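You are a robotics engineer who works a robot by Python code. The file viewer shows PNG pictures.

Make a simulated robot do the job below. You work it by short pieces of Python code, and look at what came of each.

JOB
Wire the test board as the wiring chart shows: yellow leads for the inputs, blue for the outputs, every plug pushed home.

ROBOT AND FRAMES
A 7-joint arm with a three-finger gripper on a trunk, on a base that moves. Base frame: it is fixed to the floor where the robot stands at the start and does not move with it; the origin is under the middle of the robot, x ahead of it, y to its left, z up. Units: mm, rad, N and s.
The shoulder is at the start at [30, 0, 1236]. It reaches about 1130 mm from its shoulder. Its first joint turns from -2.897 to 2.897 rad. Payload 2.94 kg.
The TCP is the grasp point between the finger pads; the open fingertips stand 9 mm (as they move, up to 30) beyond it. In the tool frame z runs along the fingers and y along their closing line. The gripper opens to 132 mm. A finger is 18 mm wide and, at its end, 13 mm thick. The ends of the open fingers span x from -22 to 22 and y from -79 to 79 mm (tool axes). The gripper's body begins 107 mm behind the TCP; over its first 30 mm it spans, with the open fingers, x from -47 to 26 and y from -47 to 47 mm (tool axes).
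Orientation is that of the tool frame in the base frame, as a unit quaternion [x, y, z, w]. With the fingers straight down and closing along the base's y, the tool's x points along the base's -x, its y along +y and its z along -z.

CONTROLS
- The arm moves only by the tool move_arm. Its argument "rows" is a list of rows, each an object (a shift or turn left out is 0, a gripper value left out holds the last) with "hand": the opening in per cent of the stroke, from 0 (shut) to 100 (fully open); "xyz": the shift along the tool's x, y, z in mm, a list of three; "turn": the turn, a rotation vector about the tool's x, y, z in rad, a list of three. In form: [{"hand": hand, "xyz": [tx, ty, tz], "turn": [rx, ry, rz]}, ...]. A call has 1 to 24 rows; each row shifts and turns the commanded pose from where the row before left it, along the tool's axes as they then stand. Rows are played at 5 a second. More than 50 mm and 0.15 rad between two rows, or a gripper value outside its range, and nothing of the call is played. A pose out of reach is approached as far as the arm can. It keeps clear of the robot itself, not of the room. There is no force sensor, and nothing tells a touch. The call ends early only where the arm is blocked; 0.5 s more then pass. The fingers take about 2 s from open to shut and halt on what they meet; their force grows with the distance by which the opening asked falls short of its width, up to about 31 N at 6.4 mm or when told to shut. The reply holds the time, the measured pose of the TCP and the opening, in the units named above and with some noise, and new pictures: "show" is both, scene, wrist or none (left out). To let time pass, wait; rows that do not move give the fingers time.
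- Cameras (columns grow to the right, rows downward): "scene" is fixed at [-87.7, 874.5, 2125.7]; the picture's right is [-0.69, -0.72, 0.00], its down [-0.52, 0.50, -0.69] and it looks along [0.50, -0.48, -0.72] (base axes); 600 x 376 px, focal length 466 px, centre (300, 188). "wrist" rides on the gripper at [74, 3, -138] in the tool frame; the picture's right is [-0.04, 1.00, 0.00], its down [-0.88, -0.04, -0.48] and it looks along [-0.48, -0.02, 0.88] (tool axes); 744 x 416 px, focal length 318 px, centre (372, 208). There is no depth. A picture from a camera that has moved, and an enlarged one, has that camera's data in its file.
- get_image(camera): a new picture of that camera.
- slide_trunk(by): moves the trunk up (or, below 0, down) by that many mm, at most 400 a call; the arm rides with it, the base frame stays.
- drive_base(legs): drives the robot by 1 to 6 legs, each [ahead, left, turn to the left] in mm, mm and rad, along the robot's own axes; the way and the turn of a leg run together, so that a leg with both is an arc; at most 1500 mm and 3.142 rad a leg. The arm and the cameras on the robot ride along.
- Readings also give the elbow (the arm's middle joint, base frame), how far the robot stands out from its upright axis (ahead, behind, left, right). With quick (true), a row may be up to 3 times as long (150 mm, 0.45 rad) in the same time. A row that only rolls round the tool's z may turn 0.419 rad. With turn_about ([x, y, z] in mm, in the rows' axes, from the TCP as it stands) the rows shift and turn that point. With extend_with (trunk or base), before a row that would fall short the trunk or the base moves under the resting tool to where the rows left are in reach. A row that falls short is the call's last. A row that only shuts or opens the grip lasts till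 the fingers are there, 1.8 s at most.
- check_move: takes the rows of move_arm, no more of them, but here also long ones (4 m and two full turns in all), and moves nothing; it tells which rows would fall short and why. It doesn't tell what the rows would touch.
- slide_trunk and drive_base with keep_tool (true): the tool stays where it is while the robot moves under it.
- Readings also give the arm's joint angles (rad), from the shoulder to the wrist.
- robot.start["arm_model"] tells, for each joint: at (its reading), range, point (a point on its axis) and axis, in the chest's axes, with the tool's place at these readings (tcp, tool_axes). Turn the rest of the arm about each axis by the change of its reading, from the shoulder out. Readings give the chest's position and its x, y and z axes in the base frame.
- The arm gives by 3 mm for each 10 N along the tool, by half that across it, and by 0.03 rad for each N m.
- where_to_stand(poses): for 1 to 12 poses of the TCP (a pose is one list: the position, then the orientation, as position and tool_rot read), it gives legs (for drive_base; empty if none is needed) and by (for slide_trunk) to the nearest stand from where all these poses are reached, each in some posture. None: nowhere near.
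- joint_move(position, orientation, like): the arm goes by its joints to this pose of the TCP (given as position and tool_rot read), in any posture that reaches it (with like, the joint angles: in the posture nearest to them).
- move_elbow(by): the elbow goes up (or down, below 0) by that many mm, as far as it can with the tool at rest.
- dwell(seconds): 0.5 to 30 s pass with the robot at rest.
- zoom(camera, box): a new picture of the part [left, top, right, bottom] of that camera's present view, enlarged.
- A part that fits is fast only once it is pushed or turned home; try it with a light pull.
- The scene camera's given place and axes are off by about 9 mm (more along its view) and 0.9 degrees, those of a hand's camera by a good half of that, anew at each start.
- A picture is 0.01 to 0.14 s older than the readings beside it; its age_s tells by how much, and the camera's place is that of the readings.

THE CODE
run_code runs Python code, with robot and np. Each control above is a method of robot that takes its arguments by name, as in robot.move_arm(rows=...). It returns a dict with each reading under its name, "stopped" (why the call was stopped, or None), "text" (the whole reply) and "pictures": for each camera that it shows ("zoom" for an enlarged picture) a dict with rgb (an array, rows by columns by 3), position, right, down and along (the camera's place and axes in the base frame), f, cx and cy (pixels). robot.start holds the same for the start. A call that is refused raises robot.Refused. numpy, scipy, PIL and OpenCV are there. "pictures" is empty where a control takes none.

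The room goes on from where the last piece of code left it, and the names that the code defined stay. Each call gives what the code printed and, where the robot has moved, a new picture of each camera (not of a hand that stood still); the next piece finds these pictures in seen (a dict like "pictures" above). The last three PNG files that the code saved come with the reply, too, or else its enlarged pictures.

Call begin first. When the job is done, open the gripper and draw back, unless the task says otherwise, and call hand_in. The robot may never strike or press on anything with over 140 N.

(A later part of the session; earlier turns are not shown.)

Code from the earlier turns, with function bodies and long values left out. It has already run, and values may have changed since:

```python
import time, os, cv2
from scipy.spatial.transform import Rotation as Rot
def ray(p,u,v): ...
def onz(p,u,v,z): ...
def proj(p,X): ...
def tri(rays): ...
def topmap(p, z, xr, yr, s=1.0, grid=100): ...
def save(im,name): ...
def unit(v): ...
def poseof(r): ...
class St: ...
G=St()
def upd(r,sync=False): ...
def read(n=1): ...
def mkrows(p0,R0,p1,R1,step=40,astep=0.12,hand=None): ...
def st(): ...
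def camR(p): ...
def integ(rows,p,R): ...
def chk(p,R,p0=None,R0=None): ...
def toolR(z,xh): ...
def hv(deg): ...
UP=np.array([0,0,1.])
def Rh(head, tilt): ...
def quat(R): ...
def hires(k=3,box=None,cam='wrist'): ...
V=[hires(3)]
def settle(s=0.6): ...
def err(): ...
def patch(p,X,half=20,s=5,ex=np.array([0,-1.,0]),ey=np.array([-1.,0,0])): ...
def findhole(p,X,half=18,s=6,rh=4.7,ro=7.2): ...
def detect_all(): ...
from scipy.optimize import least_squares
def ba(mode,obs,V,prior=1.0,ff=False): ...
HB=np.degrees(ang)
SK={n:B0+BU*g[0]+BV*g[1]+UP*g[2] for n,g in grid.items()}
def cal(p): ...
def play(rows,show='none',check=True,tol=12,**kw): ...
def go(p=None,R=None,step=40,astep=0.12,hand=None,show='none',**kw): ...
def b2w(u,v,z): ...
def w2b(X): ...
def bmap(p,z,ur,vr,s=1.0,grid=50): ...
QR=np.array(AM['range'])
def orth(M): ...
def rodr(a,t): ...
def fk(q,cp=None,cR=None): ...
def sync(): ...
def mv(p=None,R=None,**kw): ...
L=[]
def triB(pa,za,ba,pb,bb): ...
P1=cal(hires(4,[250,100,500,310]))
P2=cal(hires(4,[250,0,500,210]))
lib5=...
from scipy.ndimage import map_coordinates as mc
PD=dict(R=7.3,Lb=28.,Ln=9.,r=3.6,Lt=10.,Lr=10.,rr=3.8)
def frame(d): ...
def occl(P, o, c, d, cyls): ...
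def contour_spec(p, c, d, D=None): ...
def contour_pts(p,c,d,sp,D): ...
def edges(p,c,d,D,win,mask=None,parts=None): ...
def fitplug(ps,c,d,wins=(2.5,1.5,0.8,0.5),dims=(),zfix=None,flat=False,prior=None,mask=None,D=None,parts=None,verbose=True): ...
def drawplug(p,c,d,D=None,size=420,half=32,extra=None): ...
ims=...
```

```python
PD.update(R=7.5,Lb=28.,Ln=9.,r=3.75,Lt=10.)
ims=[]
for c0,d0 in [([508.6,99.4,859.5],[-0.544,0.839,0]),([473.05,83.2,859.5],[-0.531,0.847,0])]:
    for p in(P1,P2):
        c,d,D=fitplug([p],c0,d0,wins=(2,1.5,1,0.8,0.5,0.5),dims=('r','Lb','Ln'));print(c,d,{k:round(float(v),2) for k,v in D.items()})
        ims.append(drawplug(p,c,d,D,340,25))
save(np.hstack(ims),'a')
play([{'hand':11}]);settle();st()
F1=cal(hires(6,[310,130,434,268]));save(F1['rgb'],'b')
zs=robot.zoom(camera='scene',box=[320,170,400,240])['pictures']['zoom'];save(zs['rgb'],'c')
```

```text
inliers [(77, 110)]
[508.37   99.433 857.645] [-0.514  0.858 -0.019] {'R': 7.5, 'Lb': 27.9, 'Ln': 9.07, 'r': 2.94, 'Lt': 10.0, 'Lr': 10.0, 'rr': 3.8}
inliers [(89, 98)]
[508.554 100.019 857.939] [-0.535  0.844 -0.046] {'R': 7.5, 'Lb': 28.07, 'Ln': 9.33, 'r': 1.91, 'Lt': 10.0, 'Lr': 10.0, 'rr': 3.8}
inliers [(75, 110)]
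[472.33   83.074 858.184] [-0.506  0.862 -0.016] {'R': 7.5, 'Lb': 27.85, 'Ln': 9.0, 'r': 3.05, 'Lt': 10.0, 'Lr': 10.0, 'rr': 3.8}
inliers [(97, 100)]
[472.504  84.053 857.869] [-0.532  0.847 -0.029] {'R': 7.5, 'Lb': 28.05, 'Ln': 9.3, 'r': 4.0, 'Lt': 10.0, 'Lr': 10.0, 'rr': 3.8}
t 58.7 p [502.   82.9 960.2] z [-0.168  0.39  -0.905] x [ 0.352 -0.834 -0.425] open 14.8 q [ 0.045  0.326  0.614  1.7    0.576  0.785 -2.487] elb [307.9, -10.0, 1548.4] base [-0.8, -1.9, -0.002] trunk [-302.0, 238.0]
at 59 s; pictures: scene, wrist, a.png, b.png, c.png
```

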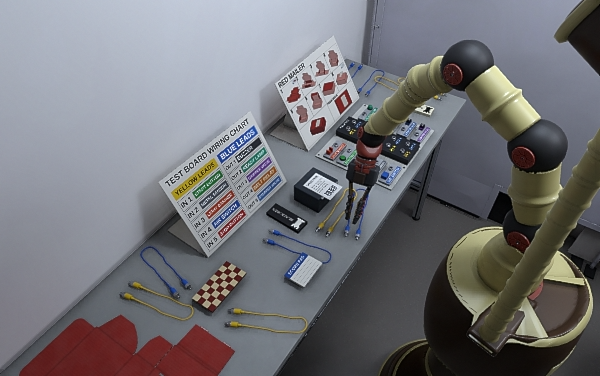

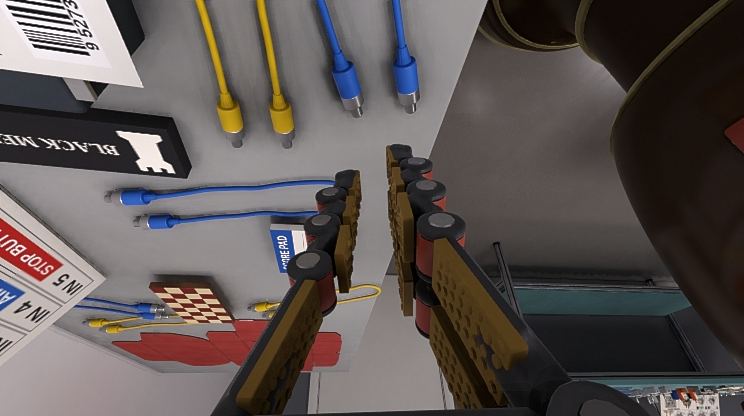

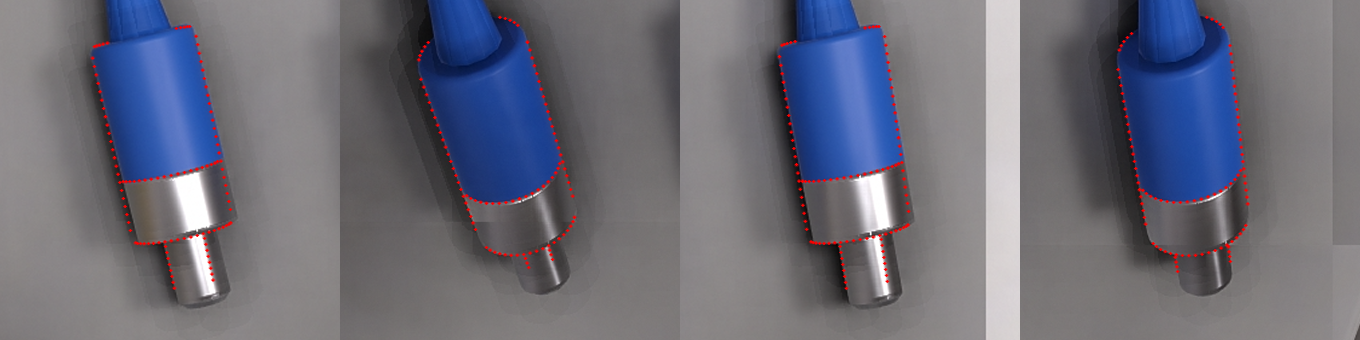

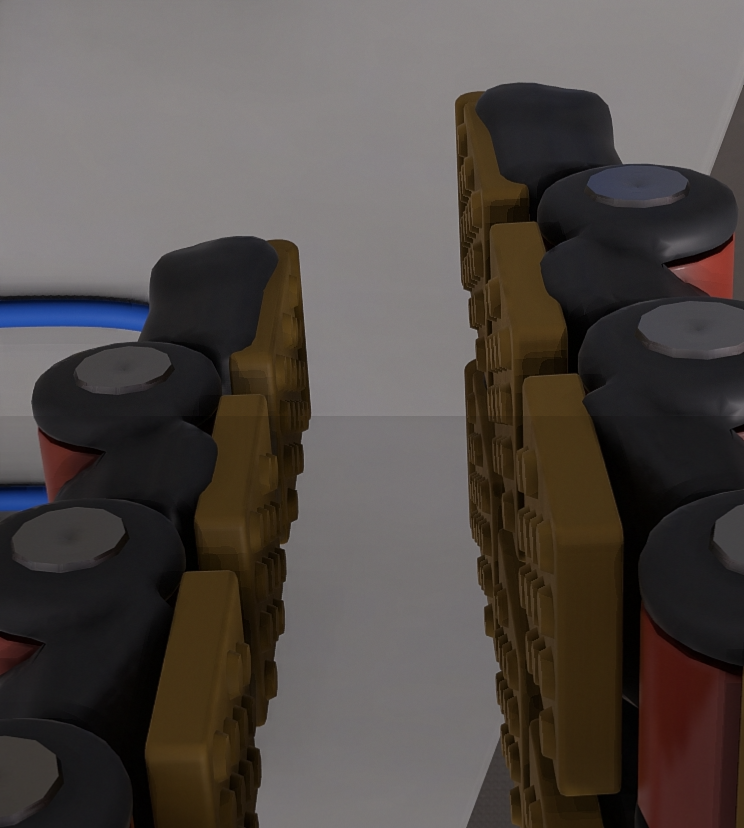

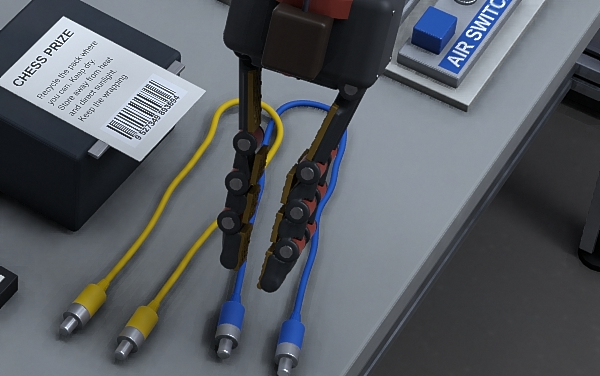

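```python
allp=V+[dict(p,position=p['raw'][0],right=p['raw'][1][:,0],down=p['raw'][1][:,1],along=p['raw'][1][:,2]) for p in L+[P1,P2,F1]]
tc=np.array([p['tR'].T@(p['position']-p['tp']) for p in allp]);print(tc,tc.mean(0))
Rc0=Rot.from_matrix([p['tR'].T@camR(p) for p in allp]).mean().as_matrix();print(Rc0)
tc0=tc.mean(0)
def incam(p):
    # the picture with its camera given in the tool frame
    R=Rc0@Rot.from_rotvec(G.coff[3:]).as_matrix();q=dict(p);q['position']=tc0+Rc0@G.coff[:3];q['right'],q['down'],q['along']=R.T;return q
Ft=incam(F1)
for uv,x in [((298,241),9),((310,422),-9),((456,94),22),((460,262),4),((466,361),-4),((470,507),-22),((272,350),9),((484,200),22),((266,397),9),((490,226),22),((240,555),9),((512,355),22)]:
    o,d=ray(Ft,*uv);print(uv,o+d*(x-o[0])/d[0], o+d*(29.5-o[2])/d[2])
```

```text
[[  73.839    2.829 -137.149]
 [  71.21     4.173 -137.437]
 [  73.392    2.4   -137.893]
 [  73.491    3.374 -137.472]
 [  74.458    4.288 -138.041]
 [  73.932    4.832 -136.639]
 [  73.637    2.946 -139.402]
 [  72.406    4.193 -138.451]
 [  73.315    3.798 -138.355]
 [  72.08     4.376 -139.354]
 [  74.448    3.195 -136.693]
 [  74.11     3.065 -137.705]
 [  72.878    2.958 -135.827]
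 [  74.543    4.15  -136.361]] [  73.41     3.613 -137.627]
[[-0.043 -0.879 -0.475]
 [ 0.999 -0.038 -0.02 ]
 [-0.    -0.476  0.88 ]]
(298, 241) [ 9.    -6.845 25.274] [ 7.335 -7.113 29.5  ]
(310, 422) [-9.    -7.009 23.96 ] [-11.812  -7.369  29.5  ]
(456, 94) [22.     8.139 25.404] [20.712  8.253 29.5  ]
(460, 262) [ 4.     8.064 30.325] [ 4.34   8.042 29.5  ]
(466, 361) [-4.     8.143 25.198] [-6.036  8.263 29.5  ]
(470, 507) [-22.      8.102  28.827] [-22.384   8.12   29.5  ]
(272, 350) [ 9.    -8.163  1.708] [ -3.784 -10.481  29.5  ]
(484, 200) [22.     9.223 -1.337] [10.415 10.492 29.5  ]
(266, 397) [ 9.    -8.235 -6.868] [ -8.815 -11.485  29.5  ]
(490, 226) [22.     9.381 -6.786] [ 7.806 10.979 29.5  ]
(240, 555) [  9.     -8.823 -30.396] [-26.701 -15.658  29.5  ]
(512, 355) [ 22.      9.545 -29.195] [-5.649 12.744 29.5  ]
at 59 s; pictures: none, as the robot has not moved
```

```python
lib6=r'''
TZ=852.0;PZ=TZ+7.5
def chroma(p,col):
    k='ch'+col
    if k not in p:
        f=cv2.GaussianBlur(p['rgb'].astype(np.float32),(0,0),0.7);s=f.sum(2)+25
        p[k]=(f[...,2]-f[...,0])/s if col=='b' else (np.minimum(f[...,0],f[...,1]*1.25)-f[...,2])/s
    return p[k]
def samp(img,uv): return mc(img,[uv[...,1]-0.5,uv[...,0]-0.5],order=1,mode='constant',cval=0)
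def coarse(p,col,c,d,rng=14,arng=24,st=1.5,ast=4):
    ch=np.clip(chroma(p,col)/0.25,0,1);best=(-9,);o=p['position']
    g=np.arange(-rng,rng+0.1,st);OX,OY=np.meshgrid(g,g);off=np.stack([OX.ravel(),OY.ravel(),0*OX.ravel()],1)
    for a in np.arange(-arng,arng+0.1,ast):
        dd=Rot.from_rotvec([0,0,np.radians(a)]).apply(d);m=c-d*18;c2=m+dd*18
        v=o-c2;e1=unit(v-dd*(v@dd));e2=np.cross(dd,e1)
        def surf(s,t): return c2+dd*s+7.5*(e2*t+e1*np.sqrt(max(0,1-t*t)))
        A=[surf(s,t) for s in(-26.5,-22,-18,-14,-10.5) for t in(-0.85,-0.4,0,0.4,0.85)]
        Bo=[surf(s,t) for s in(-26,-22,-18,-14,-10) for t in(-1.25,1.25)]+[surf(s,t) for s in(-7.5,-4,-1) for t in(-0.6,0,0.6)]
        Cb=[c2+dd*s for s in(-32,-35,-38)]
        def sc(P): return samp(ch,proj(p,off[:,None,:]+np.array(P)[None])).mean(1)
        s=sc(A)-sc(Bo)+0.2*sc(Cb);j=s.argmax()
        if s[j]>best[0]: best=(s[j],c2+off[j],dd)
    return best
def colorpic(p,col):
    q=dict(p);q['blur']=np.repeat((chroma(p,col)*200)[...,None],3,2);return q
_cs=contour_spec
def fitcol(p,col,c,d,wins=(2,1.2,0.7,0.5),**kw):
    def mk(pp,P,E):
        s=(P-fitcol.c)@fitcol.d;return (s<-PD['Ln']+0.3+1.5)*1.0
    fitcol.c,fitcol.d=np.array(c),unit(d)
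    return fitplug([colorpic(p,col)],c,d,wins=wins,parts=('body','ring','rear'),mask=mk,**kw)[:2]
def snap(X=None,k=5,cam='wrist'):
    # one enlarged picture round the point X
    base=robot.get_image(camera=cam)['pictures'][cam]
    if cam=='wrist': base=cal(base)
    H,Wd=base['rgb'].shape[:2]
    if X is None: return base
    u,v=proj(base,X);w,h=Wd/k/2,H/k/2;u=min(max(u,w),Wd-w);v=min(max(v,h),H-h)
    z=robot.zoom(camera=cam,box=[float(u-w),float(v-h),float(u+w),float(v+h)])['pictures']['zoom']
    z['tp']=G.p.copy();z['tR']=G.R.copy()
    return cal(z) if cam=='wrist' else z
def head(d): return np.degrees(np.arctan2(d[1],d[0]))
def Hb(deg): return hv(deg+HB)
def findplug(col,c,d,k=4,rng=14,arng=24,z=None,**kw):
    z=PZ if z is None else z
    p=snap(c-d*14,k);s,c,d=coarse(p,col,c,d,rng,arng)
    c,d=fitcol(p,col,c,d,zfix=z,flat=True,verbose=False)
    c2,d2=fitcol(p,col,c,d,wins=(0.6,0.5))
    print('score %.2f'%s,'nut',w2b(c),'head %.1f'%(head(d)-HB),'| free z %.1f pitch %.1f'%((c2-d2*14)[2],np.degrees(np.arcsin(d2[2]))))
    return c,d,p
ZT=27.5
def grasp_pose(c,d,b=20,sc=-14,roll=0,h0=0,tz=None):
    # plug nut-front centre c, tip direction d; lowest finger corner h0 above the table; tool x=0 line meets the axis at sc
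    R=Rh(head(d),b);dh=unit([d[0],d[1],0])
    if roll: R=Rot.from_rotvec(dh*np.radians(roll)).as_matrix()@R
    a=c+d*sc;tz=a[2]-7.5 if tz is None else tz
    low=R@np.array([22,7.5,0.]);t=(tz+h0-a[2]-low[2])/R[2,2]   # tip plane lies t beyond the axis point
    return a+R[:,2]*(t-ZT),R
'''
exec(lib6)
for c0,d0 in [([508.6,99.4,859.5],[-0.544,0.839,0]),([473.05,83.2,859.5],[-0.531,0.847,0])]:
    for p in(P1,P2):
        s,c,d=coarse(p,'b',np.array(c0),unit(d0));c,d=fitcol(p,'b',c,d);print(s,c,d)
mv(G.p+UP*130)
c=b2w(10,900,PZ);d=Hb(25)
gp,gR=grasp_pose(c,d)
mv(b2w(-100,700,1080),Rh(HB+60,15));mv(gp+UP*130,gR,hand=22);mv(gp+UP*60,gR);settle();st()
c,d,p=findplug('y',c,d,k=3,rng=18);save(drawplug(p,c,d),'a')
```

```text
inliers [(61, 73)]
1.1297777 [507.726  99.291 853.208] [-0.544  0.838 -0.033]
inliers [(52, 73)]
1.1927935 [509.267  99.161 857.117] [-0.515  0.844 -0.152]
inliers [(66, 84)]
1.0505122 [472.206  82.956 862.057] [-0.527  0.848  0.048]
inliers [(56, 73)]
1.1789504 [473.243  82.974 857.398] [-0.53   0.838 -0.125]
t 65.3 p [527.2 539.  944.2] z [ 0.267  0.221 -0.938] x [-0.74  -0.577 -0.347] open 29.1 q [-0.845  0.634  0.421  1.424 -0.178  0.314  0.34 ] elb [259.3, 261.1, 1500.9] base [-0.8, -1.9, -0.002] trunk [-309.0, 231.0]
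inliers [(51, 73)]
score 1.12 nut [  9.372 899.938 859.498] head 25.3 | free z 860.4 pitch -8.8
at 65 s; pictures: scene, wrist, a.png
```

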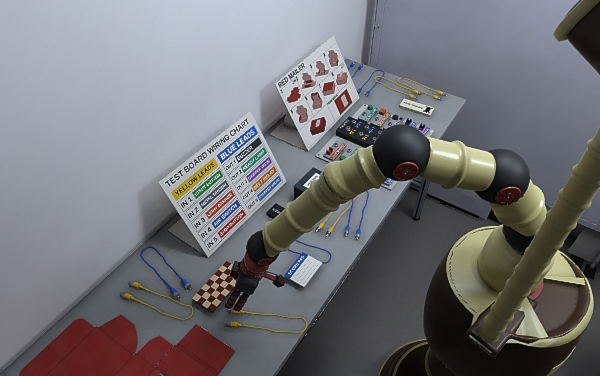

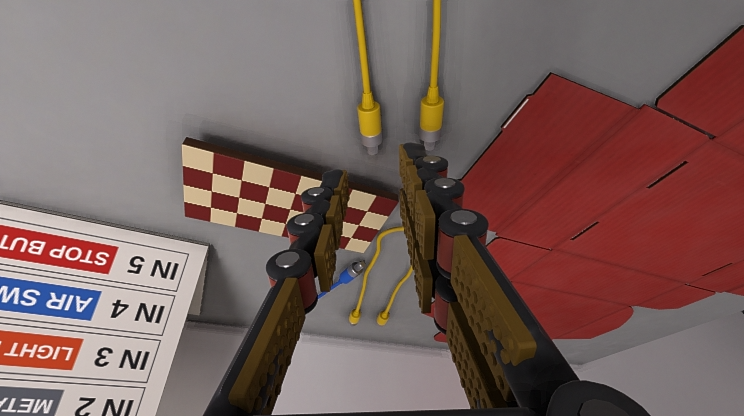

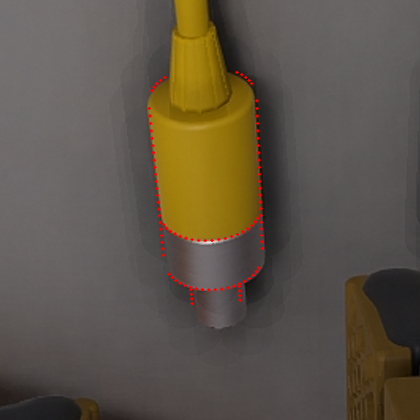

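```python
gp,gR=grasp_pose(c,d)
mv(gp+UP*14,gR,hand=20,step=25);settle();err()
c,d,p=findplug('y',c,d,k=5,rng=3,arng=4);ims=[drawplug(p,c,d)]
gp,gR=grasp_pose(c,d);print(gp-G.p)
mv(gp+UP*4,gR,step=10);settle();err()
for i in range(7):
    go(G.cp-UP*1.0);settle(0.5);q=robot.get_image(camera='wrist')['pictures']['wrist'];print(round(G.cp[2]-gp[2],1),G.p-G.cp,q['position'],G.r['opening'])
    if G.p[2]-G.cp[2]>1.6: break
p=snap(c-d*14,5);c2,d2=fitcol(p,'y',c,d,zfix=PZ,flat=True);print(c2-c);ims.append(drawplug(p,c2,d2))
save(np.hstack(ims),'a')
save(snap(c,6,'scene')['rgb'],'b')
```

```text
meas-cmd [-0.242  0.242 -0.864] rot [-11.255   2.703   2.186]
inliers [(60, 71)]
score 1.09 nut [ 10.259 899.937 859.48 ] head 26.1 | free z 861.3 pitch -6.9
[  1.322  -0.317 -13.134]
meas-cmd [ 1.078 -0.683  0.634] rot [-0.654 -3.091 -0.094]
3.0 [ 0.478  0.017 -0.366] [436.6 469.2 992.8] 26.1
2.0 [ 0.578 -0.183  0.434] [436.5 470.4 992.3] 26.1
1.0 [ 1.178 -0.683  1.234] [435.6 468.9 991.3] 26.1
0.0 [ 0.978 -1.083  2.034] [435.4 468.6 991.2] 26.1
inliers [(44, 71)]
[-0.264 -0.613  0.02 ]
at 73 s; pictures: scene, wrist, a.png, b.png
```

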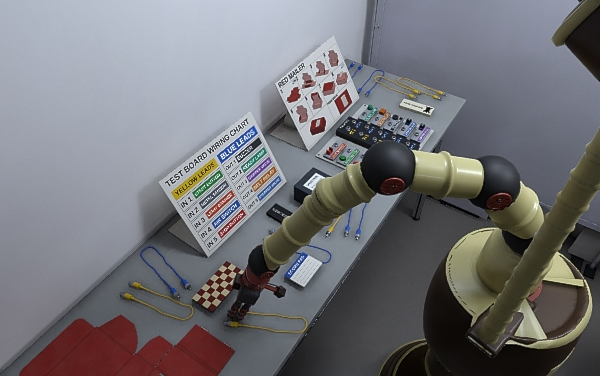

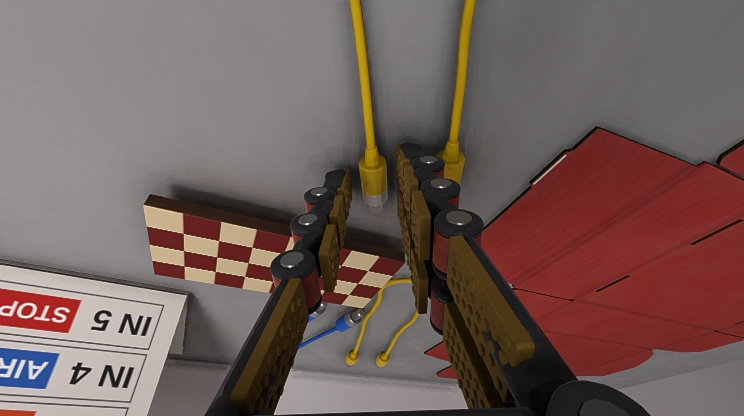

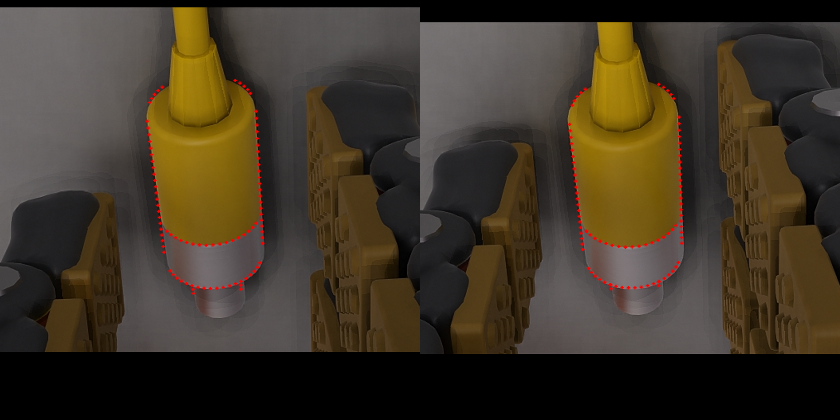

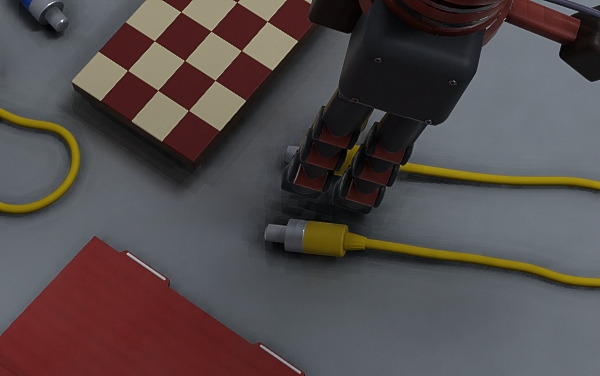

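```python
go(G.cp+UP*2.0);settle(0.5);err()
pre=snap(c-d*14,5);cpre,dpre=fitcol(pre,'y',c,d,zfix=PZ+1.5,flat=True)
def intool(p,c,d):
    # plug in the tool frame, by way of the camera's fixed mounting
    Rc=camR(p);T=incam(p);Rt=camR(T);return T['position']+Rt@(Rc.T@(c-p['position'])),Rt@(Rc.T@d)
print('before',intool(pre,cpre,dpre))
play([{'hand':13}]);play([{'hand':0}]);settle();err();st()
p=snap(c-d*14,5);c2,d2=fitcol(p,'y',cpre,dpre,zfix=PZ+1.5,flat=True);print('closed',intool(p,c2,d2));ims=[drawplug(p,c2,d2)]
ct,dt=intool(p,c2,d2)
go(G.cp+UP*25,step=10);settle();st()
p=snap(G.p+G.R@(ct-dt*14),5);pt=incam(p);c3,d3=fitcol(pt,'y',ct,dt);print('lifted',c3,d3);ims.append(drawplug(pt,ct,dt))
save(np.hstack(ims),'a');save(snap(G.p,6,'scene')['rgb'],'b')
```

```text
meas-cmd [ 0.878 -0.583 -0.266] rot [-0.654 -3.091 -0.094]
inliers [(51, 71)]
before (array([-11.613,   1.01 ,  32.999]), array([-0.938,  0.013,  0.346]))
meas-cmd [ 1.078 -0.583 -0.366] rot [ 2.188 -4.177 -1.741]
t 76.0 p [529.9 539.1 887. ] z [ 0.27   0.216 -0.938] x [-0.731 -0.588 -0.346] open 13.9 q [-0.845  0.705  0.449  1.382 -0.23   0.255  0.38 ] elb [273.3, 274.7, 1461.3] base [-0.8, -1.9, -0.002] trunk [-301.0, 239.0]
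inliers [(35, 71)]
closed (array([-11.602,   1.396,  32.896]), array([-0.937,  0.042,  0.346]))
t 77.7 p [530.9 539.4 913.4] z [ 0.27   0.216 -0.938] x [-0.731 -0.588 -0.346] open 13.9 q [-0.843  0.67   0.433  1.4   -0.201  0.288  0.347] elb [268.5, 269.2, 1475.6] base [-0.8, -1.9, -0.002] trunk [-301.0, 239.0]
inliers [(22, 71)]
lifted [-15.919   1.725  44.102] [-0.937  0.071  0.342]
at 78 s; pictures: scene, wrist, a.png, b.png
```

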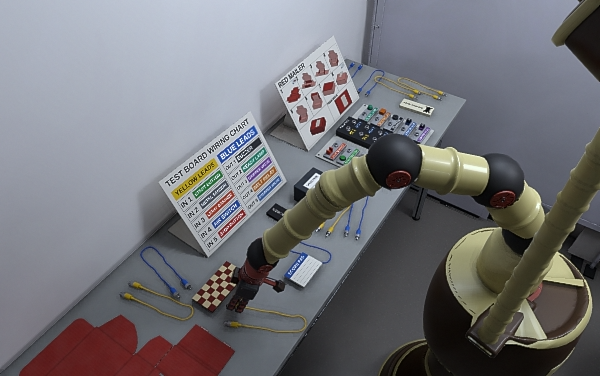

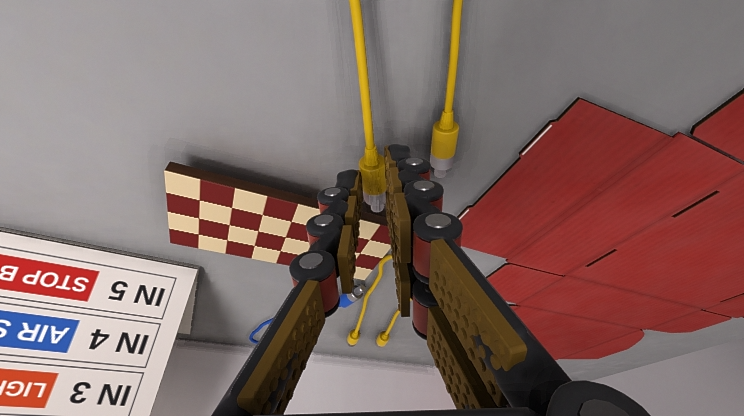

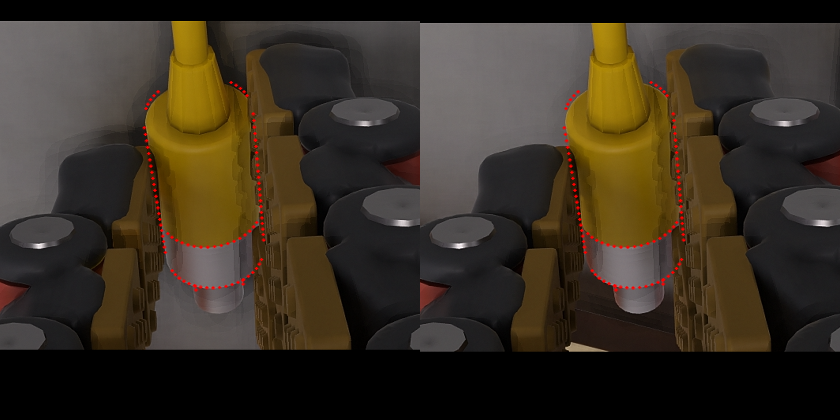

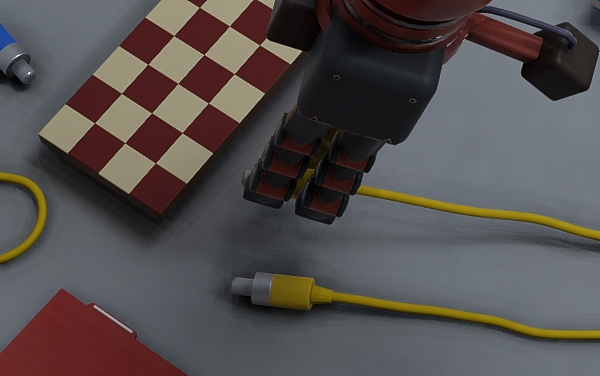

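```python
G.ct,G.dt=intool(pre,cpre,dpre)
ims=[]
for dz in (130,130,130):
    go(G.cp+UP*dz-Hb(25)*15,step=25);settle(0.5)
    ims.append(robot.zoom(camera='scene',box=[90,130,390,360])['pictures']['zoom']['rgb'][:,50:550])
st();save(np.hstack(ims),'a')
```

```text
t 85.7 p [ 493.2  511.4 1303.5] z [ 0.269  0.215 -0.939] x [-0.733 -0.587 -0.344] open 13.9 q [-0.859  0.234  0.192  1.447 -0.079  0.918  0.216] elb [150.1, 138.8, 1643.2] base [-0.8, -1.9, -0.002] trunk [-301.0, 239.0]
at 86 s; pictures: scene, wrist, a.png
```

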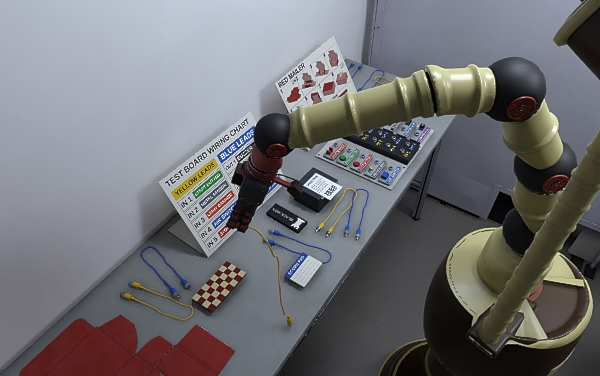

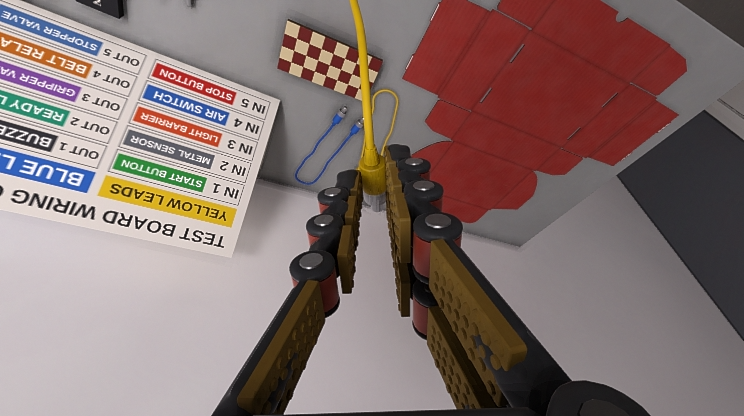

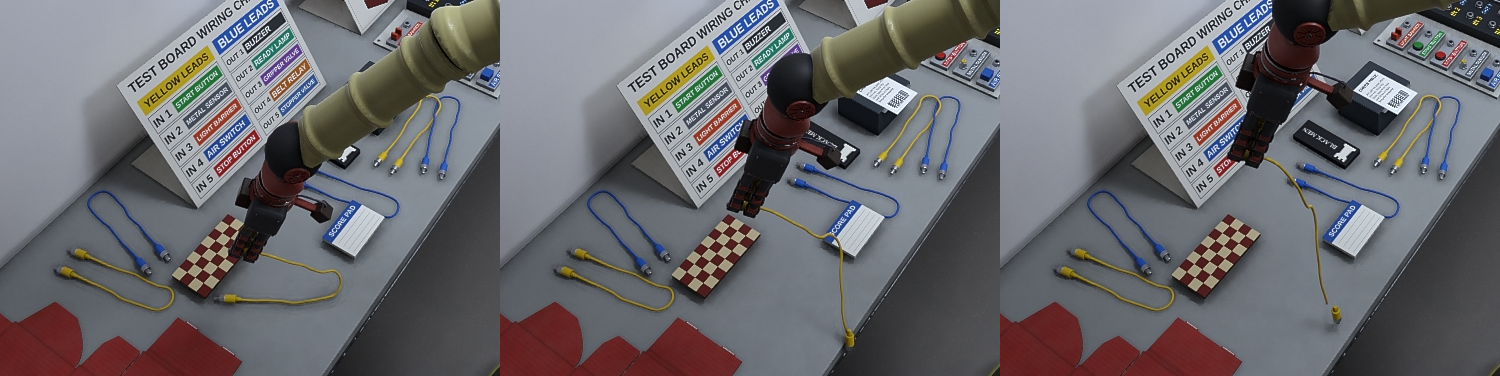

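```python
settle(1.5)
z1=robot.zoom(camera='scene',box=[190,200,390,345])['pictures']['zoom'];save(z1['rgb'],'a')
p=snap(G.p+G.R@(G.ct-G.dt*14),6);pt=incam(p)
save(np.hstack([drawplug(pt,G.ct,G.dt,size=600,half=22),drawplug(pt,G.ct+np.array([0,100,0])*0,G.dt,size=600,half=22,D=dict(PD,R=0.5,r=0.5))]),'b')
print(w2b(G.p))
```

```text
[ -51.761  869.927 1303.6  ]
at 90 s; pictures: scene, wrist, a.png, b.png
```

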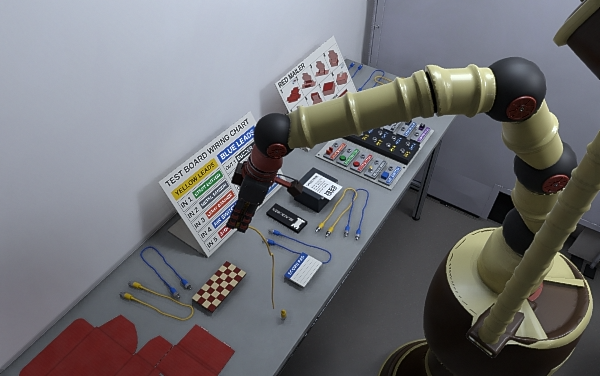

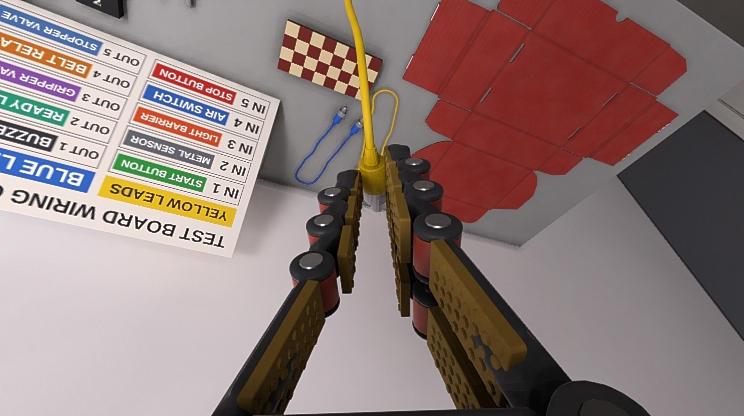

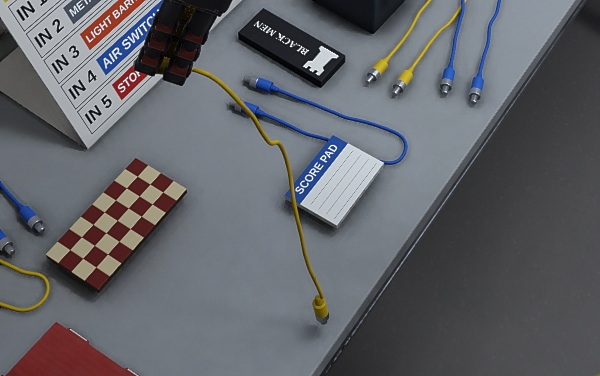

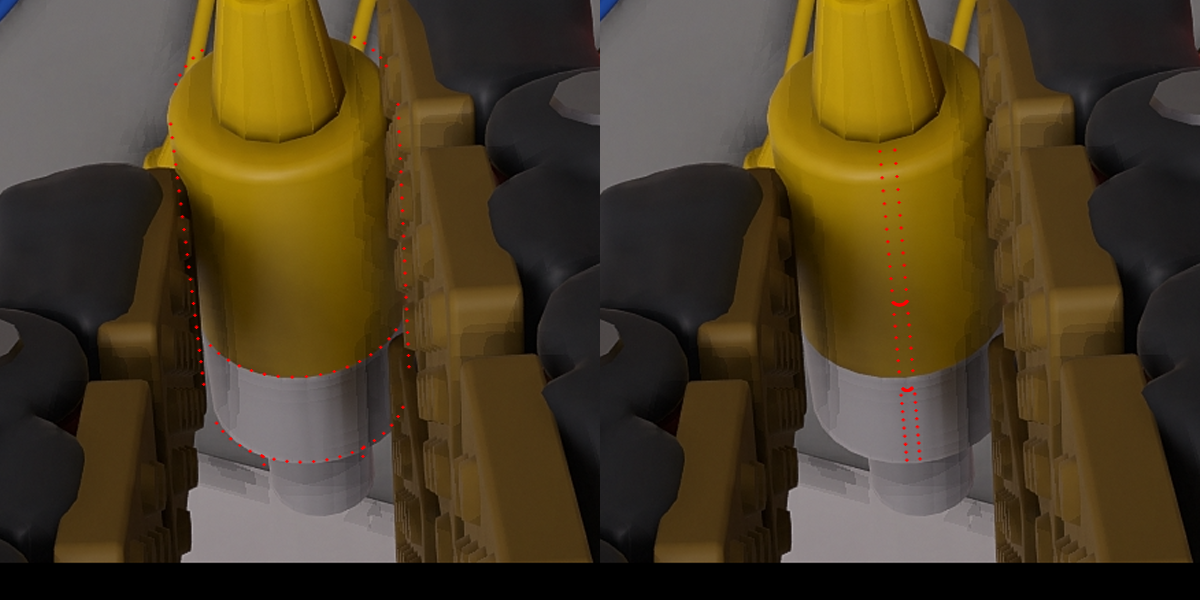

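```python
lib7=r'''
def baseB():
    x,y,h=G.r['robot x, y, heading'];b=w2b([x,y,0]);return np.array([b[0],b[1],np.degrees(h)-HB])
def chest(bu,bv,bh,cz):
    R=Rot.from_rotvec([0,0,np.radians(bh+HB)]).as_matrix();return b2w(bu,bv,cz)+R@np.array([4,1.,0]),R
def ik(p,R,q,ch,it=40):
    q=np.array(q,float);Wt=np.array([1,1,1,1,1,1,1.])
    for k in range(it):
        tp,tR,pts,axs=fk(q,*ch)
        e=np.r_[(p-tp)/300,Rot.from_matrix(R@tR.T).as_rotvec()]
        J=np.vstack([np.cross(axs,tp-pts).T/300,axs.T])
        Ji=J.T@np.linalg.inv(J@J.T+1e-4*np.eye(6))
        g=np.zeros(7);g[2]=(0.45*q[3]-0.25)-q[2]
        dq=Ji@e+(np.eye(7)-Ji@J)@g*0.5
        m=np.abs(dq).max()
        if m>0.3: dq*=0.3/m
        q=np.clip(q+dq,QR[:,0]+0.01,QR[:,1]-0.01)
        if np.linalg.norm(e)<5e-4 and m<5e-3: break
    tp,tR,pts,axs=fk(q,*ch)
    return q,np.linalg.norm(p-tp)+300*np.linalg.norm(Rot.from_matrix(R@tR.T).as_rotvec())
def simpath(poses,q,ch,verbose=False):
    # follow straight moves through the poses; gives the joint angles at each, the worst miss and least margin
    p0,R0=fk(q,*ch)[:2];out=[];worst=0;marg=9;jump=0
    for p,R in poses:
        rv=Rot.from_matrix(R0.T@R).as_rotvec();n=int(max(np.linalg.norm(p-p0)/40,np.linalg.norm(rv)/0.12))+1
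        for i in range(1,n+1):
            q2,e=ik(p0+(p-p0)*i/n,R0@Rot.from_rotvec(rv*i/n).as_matrix(),q,ch,12);jump=max(jump,np.abs(q2-q).max());q=q2
            worst=max(worst,e);marg=min(marg,(q-QR[:,0]).min(),(QR[:,1]-q).min())
        out.append(q);p0,R0=p,R
        if verbose: print('   q',q,'miss %.1f'%e)
    return out,worst,marg,jump
def ins_R(hd,dt=None):
    # tool orientation that makes the held plug point straight down, fingers toward board heading hd
    dt=unit(G.dt if dt is None else dt);zt=np.array([0,0,1.]);f=unit(zt-dt*(zt@dt));A=np.stack([dt,f,np.cross(dt,f)],1)
    h=Hb(hd);Bm=np.stack([-UP,h,np.cross(-UP,h)],1);return Bm@A.T
def at_nut(X,R): return np.array(X)-R@G.ct
def drive_to(u,v,h=0,keep=False):
    assert u<=-488 and v>=-440
    x,y,th=G.r['robot x, y, heading'];X=b2w(u,v,0);dx,dy=X[0]-x,X[1]-y
    dth=np.radians(h+HB)-th;legs=[]
    if abs(dth)>0.02: legs.append([0,0,float(dth)]);th+=dth
    legs.append([float(dx*np.cos(th)+dy*np.sin(th)),float(-dx*np.sin(th)+dy*np.cos(th)),0])
    r=upd(robot.drive_base(legs=legs,**({'keep_tool':True} if keep else {})),True);print('base',baseB(),'tcp',w2b(G.p));return r
def sview(X,k=3,name=None):
    im=snap(np.array(X),k,'scene')['rgb']
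    if name: save(im,name)
    return im
'''
exec(lib7)
mv(G.p+UP*140);st();print(baseB())
for bs in [(-520,-150),(-560,-100),(-600,-100),(-560,0),(-520,100)]:
  for hd in (60,):
    ch=chest(*bs,0,1236);q=np.array(G.r['joint angles']);q[0]=0
    R=ins_R(hd)
    q,e=ik(b2w(0,250,1440),Rh(HB+25,20),q,ch,100)
    print(bs,hd,e,simpath([(b2w(50,200,1350),R),(b2w(0,24,1100),R),(at_nut(SK['IN3'],R),R),(b2w(0,0,1050),R),(b2w(80,280,980),Rh(HB+70,20)),(b2w(80,280,886),Rh(HB+70,20))],q,ch,True)[1:])
```

```text
t 93.2 p [ 497.4  509.9 1444.6] z [ 0.269  0.215 -0.939] x [-0.733 -0.587 -0.344] open 13.9 q [-0.852  0.295  0.052  1.201 -0.063  1.243  0.183] elb [148.1, 134.3, 1649.5] base [-0.8, -1.9, -0.002] trunk [-301.0, 239.0]
[-647.109  478.681  -12.9  ]
   q [-0.302 -0.205  0.578  1.822  1.758  0.705  1.034] miss 0.0
   q [0.127 0.131 0.691 2.062 1.864 1.13  0.28 ] miss 0.0
   q [ 0.195  0.672  0.641  1.954  1.939  1.26  -0.107] miss 0.0
   q [0.191 0.298 0.662 2.045 1.851 1.176 0.158] miss 0.0
   q [-0.568  0.639  0.298  1.413  2.852 -0.551  2.161] miss 309.4
   q [-0.567  0.815  0.263  1.403  2.852 -0.433  2.033] miss 336.0
(-520, -150) 60 0.0008216013651853833 (np.float64(335.9864596297265), np.float64(0.009999999999999787), np.float64(1.0128744369702039))
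   q [-0.173 -0.129  0.548  1.767  1.659  0.808  1.067] miss 0.0
   q [0.234 0.217 0.642 1.96  1.728 1.145 0.358] miss 0.0
   q [0.297 0.704 0.595 1.857 1.801 1.22  0.002] miss 0.0
   q [0.29  0.37  0.612 1.938 1.717 1.175 0.251] miss 0.0
   q [-0.463  0.739  0.124  1.561  0.491  0.532  2.992] miss 641.0
   q [-0.467  0.908  0.077  1.576  0.652  0.4    2.992] miss 591.2
(-560, -100) 60 0.0015335559425900761 (np.float64(640.9583109887332), np.float64(0.009999999999999787), np.float64(0.838517207458902))
   q [-0.159 -0.024  0.51   1.682  1.633  0.818  1.094] miss 0.0
   q [0.214 0.288 0.602 1.875 1.723 1.13  0.416] miss 0.0
   q [0.271 0.737 0.559 1.78  1.799 1.201 0.085] miss 0.0
   q [0.265 0.427 0.576 1.854 1.715 1.16  0.319] miss 0.0
   q [-0.437  0.804  0.12   1.43   0.446  0.603  2.992] miss 650.0
   q [-0.44   0.958  0.084  1.439  0.561  0.474  2.992] miss 614.9
(-600, -100) 60 0.0010545479372875812 (np.float64(650.0149852135834), np.float64(0.009999999999999787), np.float64(0.786819737252548))
   q [ 0.046 -0.144  0.551  1.783  1.532  0.986  1.068] miss 0.0
   q [0.453 0.279 0.607 1.886 1.502 1.217 0.412] miss 0.0
   q [0.513 0.738 0.558 1.778 1.555 1.217 0.09 ] miss 0.0
   q [0.5   0.427 0.576 1.853 1.489 1.226 0.322] miss 0.0
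   q [-0.318  0.674  0.133  1.689  0.581  0.513  2.992] miss 570.3
   q [-0.319  0.852  0.092  1.697  0.792  0.39   2.992] miss 503.1
(-560, 0) 60 0.0009612427451846654 (np.float64(570.2996503083949), np.float64(0.009999999999999787), np.float64(0.5322620250938588))
   q [ 0.284 -0.206  0.571  1.833  1.407  1.178  1.037] miss 0.0
   q [0.684 0.315 0.586 1.841 1.284 1.307 0.426] miss 0.0
   q [0.741 0.765 0.532 1.722 1.311 1.246 0.143] miss 0.0
   q [0.722 0.468 0.549 1.799 1.268 1.299 0.35 ] miss 0.0
   q [-0.167  0.574  0.15   1.882  0.71   0.472  2.992] miss 483.6
   q [-0.168  0.77   0.118  1.879  1.007  0.361  2.992] miss 387.8
(-520, 100) 60 0.0007748534232978717 (np.float64(483.5604250137728), np.float64(0.009999999999999787), np.float64(0.35134425107154543))
at 93 s; pictures: scene, wrist
```

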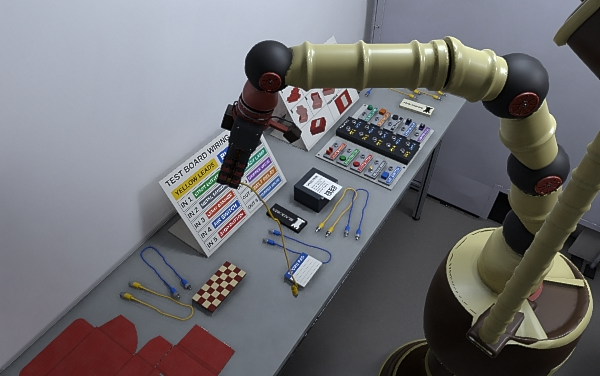

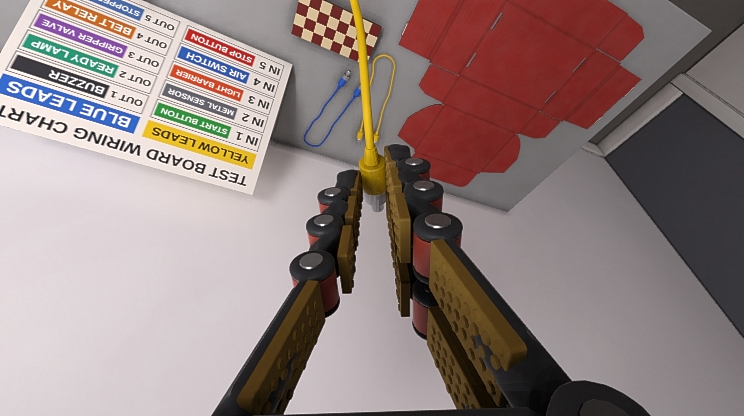

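```python
lib8=r'''
def ht(R):
    # board heading and tilt of a tool whose y axis is about level
    y=R[:,1];h=head(y)-90;hd=hv(h);return (h-HB+180)%360-180,np.degrees(np.arctan2(R[:,2]@hd,-R[2,2]))
def RB(h,t): return Rh(h+HB,t)
def arc(p0,R0,p1,R1,dh=None,step=35,astep=0.10,smooth=True,lift=0,ref=None):
    # heading and tilt run together; dh gives the way round. ref: tool point that goes straight
    h0,t0=ht(R0);h1,t1=ht(R1);d=(h1-h0+180)%360-180
    if dh is not None: d+=360*np.round((dh-d)/360)
    E0=Rot.from_matrix(RB(h0,t0).T@R0).as_rotvec();E1=Rot.from_matrix(RB(h1,t1).T@R1).as_rotvec()
    ref=np.zeros(3) if ref is None else ref
    a=p0+R0@ref;b=np.array(p1)+R1@ref
    n=int(np.ceil(max((np.linalg.norm(b-a)+2*lift)/step,np.radians(np.hypot(d,t1-t0))/astep,1)*(1.25 if smooth else 1)))
    out=[]
    for i in range(1,n+1):
        s=i/n
        if smooth: s=s-0.25*np.sin(2*np.pi*s)/(2*np.pi)*1.0 if n<4 else np.interp(s,_S,_F)
        R=RB(h0+d*s,t0+(t1-t0)*s)@Rot.from_rotvec(E0+(E1-E0)*s).as_matrix()
        out.append((a+(b-a)*s+UP*lift*np.sin(np.pi*s)-R@ref,R))
    return out
_S=np.linspace(0,1,201);_F=np.r_[0,np.cumsum(np.minimum(1,np.minimum(_S[1:]-0.0025,1.0025-_S[1:])/0.2))];_F/=_F[-1]
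def torows(poses,p,R):
    rows=[]
    for p1,R1 in poses:
        rows+=mkrows(p,R,p1,R1,49,0.148);p,R=p1,R1
    return rows
def follow(poses,**kw): return play(torows(poses,G.cp,G.cR),**kw)
def curch(): return np.array(G.r['chest position']),orth(np.array(G.r['chest axes']).T)
def sim(poses,q=None,ch=None):
    out,w,m,j=simpath(poses,np.array(G.r['joint angles']) if q is None else q,ch or curch());o=np.array(out)
    print('sim miss %.1f margin %.2f jump %.2f min|q6| %.2f end'%(w,m,j,np.abs(o[:,5]).min()),o[-1]);return w<2 and j<0.6
def mva(p,R,dh=None,force=False,**kw):
    sync();a={k:kw.pop(k) for k in('step','astep','smooth','lift','ref') if k in kw}
    P=arc(G.cp,G.cR,np.array(p,float),R,dh,**a)
    if not force and not sim(P): raise RuntimeError('my model refuses this way')
    return follow(P,**kw)
'''
exec(lib8)
drive_to(-560,0,0);settle(1);st();print(ht(G.R))
R=ins_R(60);print(ht(R))
sync();P=arc(G.cp,G.cR,b2w(-60,250,1440),R);sim(P)
P=arc(G.cp,G.cR,b2w(-60,250,1440),R,dh=200);sim(P)
```

```text
base [-560.933   -9.598   -0.123] tcp [ -62.17   500.982 1443.6  ]
t 100.3 p [ 565.7  145.8 1443.4] z [ 0.212  0.273 -0.939] x [-0.585 -0.734 -0.345] open 13.9 q [-0.85   0.293  0.052  1.203 -0.058  1.241  0.183] elb [306.6, -293.4, 1647.9] base [191.2, -458.6, 0.221] trunk [-302.0, 238.0]
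(np.float64(38.771672101623295), np.float64(20.185118383721587))
(np.float64(-120.28336670096765), np.float64(-69.73266525495453))
sim miss 0.0 margin 0.18 jump 0.18 min|q6| 0.88 end [-0.098 -0.518  0.598  1.883  1.431  0.883  1.358]
sim miss 457.2 margin 0.01 jump 0.42 min|q6| 0.33 end [-0.094 -1.181  1.648  1.11   1.169  0.996 -2.992]
at 100 s; pictures: scene, wrist
```

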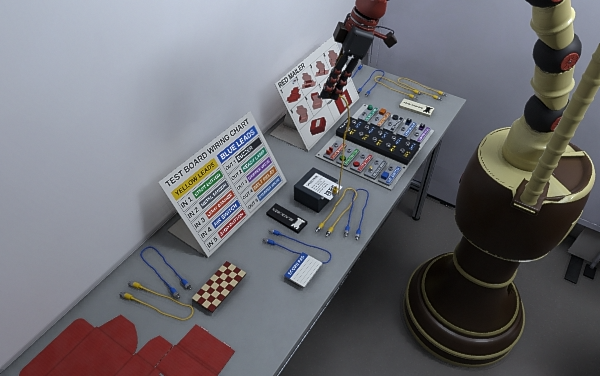

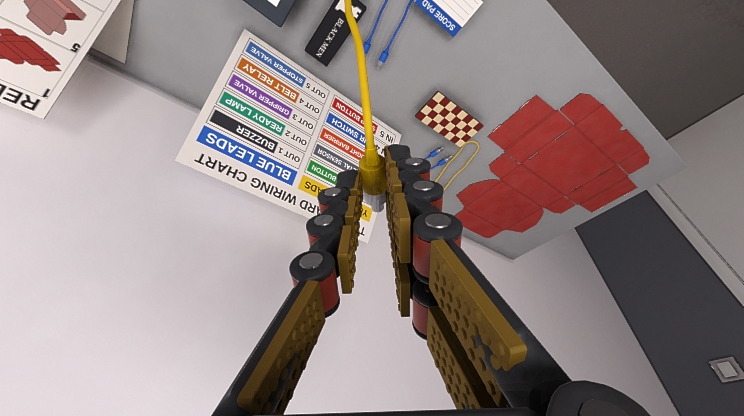

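```python
mva(b2w(-60,200,1400),ins_R(60),astep=0.14,step=30);settle(3);st()
z1=robot.zoom(camera='scene',box=[260,0,500,200])['pictures']['zoom'];save(z1['rgb'],'a')
```

```text
sim miss 0.0 margin 0.23 jump 0.18 min|q6| 1.00 end [ 0.046 -0.5    0.624  1.94   1.455  1.     1.214]
t 112.3 p [ 633.2 -141.2 1399.3] z [ 0.277  0.896 -0.346] x [0.116 0.326 0.938] open 13.9 q [ 0.017 -0.351  0.36   2.103  1.494  0.969  1.159] elb [188.7, -460.6, 1672.4] base [191.2, -458.6, 0.221] trunk [-302.0, 238.0]
at 112 s; pictures: scene, wrist, a.png
```

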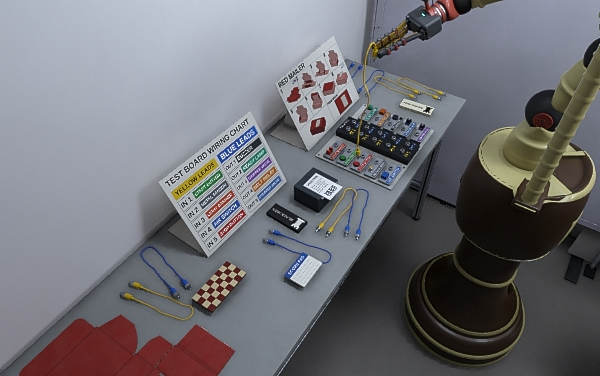

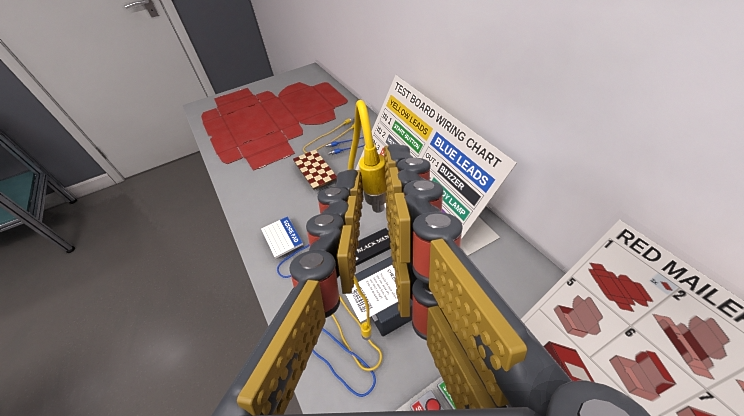

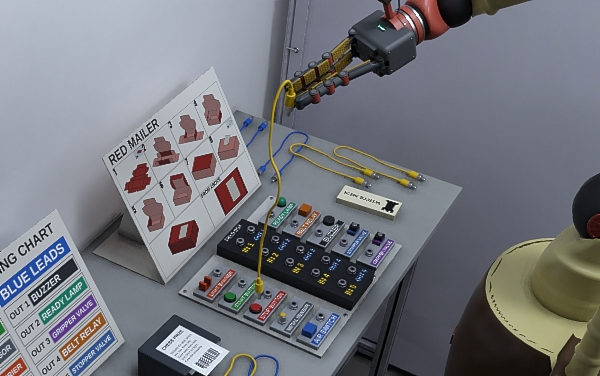

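```python
# correct the scene camera with the socket grid
zs=robot.zoom(camera='scene',box=[310,95,440,195])['pictures']['zoom']
Sc=robot.get_image(camera='scene')['pictures']['scene']
pts={'IN5':(402,208),'OUT5':(423,182),'IN1':(199,125),'OUT1':(221,102),'AIR':(359,275),'GRIP':(457,146),'LIGHT':(153,187),'READY':(260,70),'IN3':(298,165),'METAL':(306,253),'STOP':(254,231),'BUZZ':(356,108)}
X3=[SK[n] for n in pts];UV=[((u-zs['cx'])/zs['f'],(v-zs['cy'])/zs['f']) for u,v in pts.values()]
X3+=[b2w(-196,-480,TZ)];UV+=[((466-300)/466,(99-188)/466)]
print(np.array([proj(zs,X) for X in X3[:12]])-np.array(list(pts.values())))
zq=robot.zoom(camera='scene',box=[100,230,250,330])['pictures']['zoom'];save(zq['rgb'],'a')
w=cal(robot.get_image(camera='wrist')['pictures']['wrist'])
X,e=tri([ray(Sc,358,152),ray(w,366,328)]);print(w2b(X),e,w2b(G.p+G.R@G.ct))
p=snap(G.p+G.R@(G.ct-G.dt*14),6);pt=incam(p)
def fithand(pt,c,d,verbose=True,wz=1.0):
    c0,d0=c.copy(),d.copy();v=unit(c0-pt['position']);n=unit(np.cross(d0,[0,1,0]))
    def mk(pp,P,E):
        q=P-c0;s=q@d0;return ((s>-0.5)|(abs(q[:,1])<6.3))*1.0
    def pr(c2,d2): return [(c2-c0)@v/0.15*wz,d2@n/0.004*wz]
    return fitplug([pt],c,d,wins=(1.2,0.8,0.5,0.4),mask=mk,prior=pr,verbose=verbose)[:2]
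for wz in (1,0.01):
    c3,d3=fithand(pt,G.ct,G.dt,wz=wz);print(G.ct,G.dt,c3,d3)
c3,d3=fithand(pt,G.ct,G.dt)
save(np.hstack([drawplug(pt,c3,d3,size=650,half=20,extra=[c3+d3*10+3.0*(np.cos(a)*frame(d3)[0]+np.sin(a)*frame(d3)[1]) for a in np.linspace(0,6.28,30)])]),'b')
```

```text
[[-12.428  21.298]
 [-13.783  21.469]
 [-11.681  21.799]
 [-12.071  21.373]
 [-12.129  20.017]
 [-13.9    21.816]
 [-10.749  20.476]
 [-12.005  22.041]
 [-12.04   22.035]
 [-12.237  19.296]
 [-12.01   19.146]
 [-12.734  21.043]]
[ -55.088  271.039 1074.958] [1.596860595253325, 1.5968605952535064] [ -45.468  225.45  1376.986]
inliers [(37, 94)]
[-11.613   1.01   32.999] [-0.938  0.013  0.346] [-11.678   1.668  32.94 ] [-0.939  0.043  0.341]
inliers [(45, 98)]
[-11.613   1.01   32.999] [-0.938  0.013  0.346] [-14.211   1.688  36.785] [-0.957  0.049  0.287]
inliers [(37, 94)]
at 115 s; pictures: a.png, b.png
```

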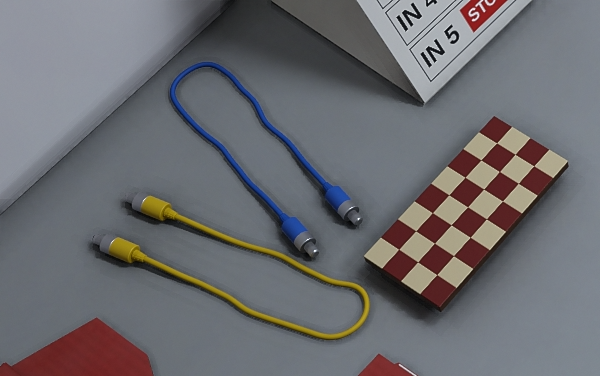

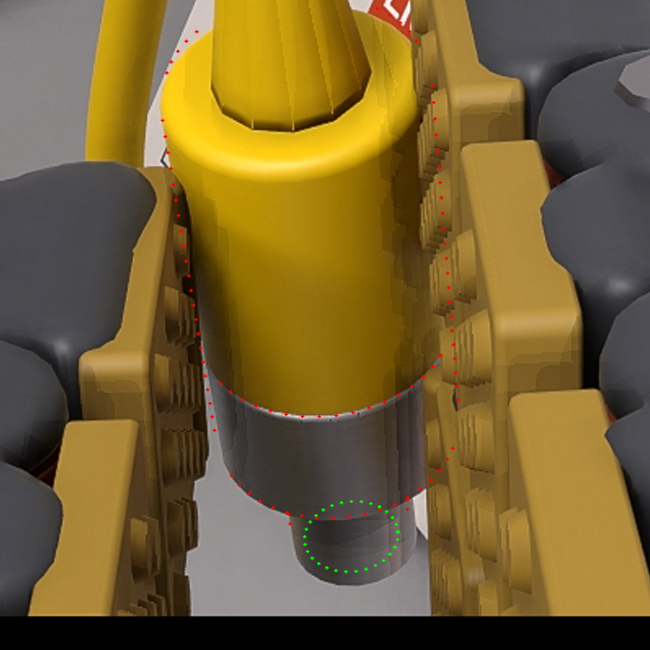

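```python
def profile(p,c,d,s=24,sr=(-42,14),tr=11):
    v=unit(p['position']-c);e1=unit(v-d*(v@d));e2=np.cross(d,e1)
    ss=sr[0]+(np.arange(int((sr[1]-sr[0])*s))+0.5)/s;ts=-tr+(np.arange(2*tr*s)+0.5)/s
    A,B=np.meshgrid(ss,ts);uv=proj(p,c+A[...,None]*d+B[...,None]*e2).astype(np.float32)
    im=cv2.remap(p['rgb'],uv[...,0]-0.5,uv[...,1]-0.5,cv2.INTER_CUBIC)
    for a in range(sr[0],sr[1]):
        for b in range(-tr,tr):
            cv2.circle(im,(int((a-sr[0])*s),int((b+tr)*s)),2 if a%5==0 and b%5==0 else 1,(255,0,0) if a%5==0 or b%5==0 else (255,255,255),-1)
    print('view angle',np.degrees(np.arccos(-v@d)),'dist',np.linalg.norm(p['position']-c));return im
s,c,d=coarse(P1,'b',np.array([473.05,83.2,860.5]),unit([-0.531,0.847,0]));c,d=fitcol(P1,'b',c,d,zfix=860.5,flat=True)
save(profile(P1,c,d),'a')
```

```text
inliers [(58, 73)]
view angle 81.73433225603814 dist 254.07557982903822
at 115 s; pictures: a.png
```

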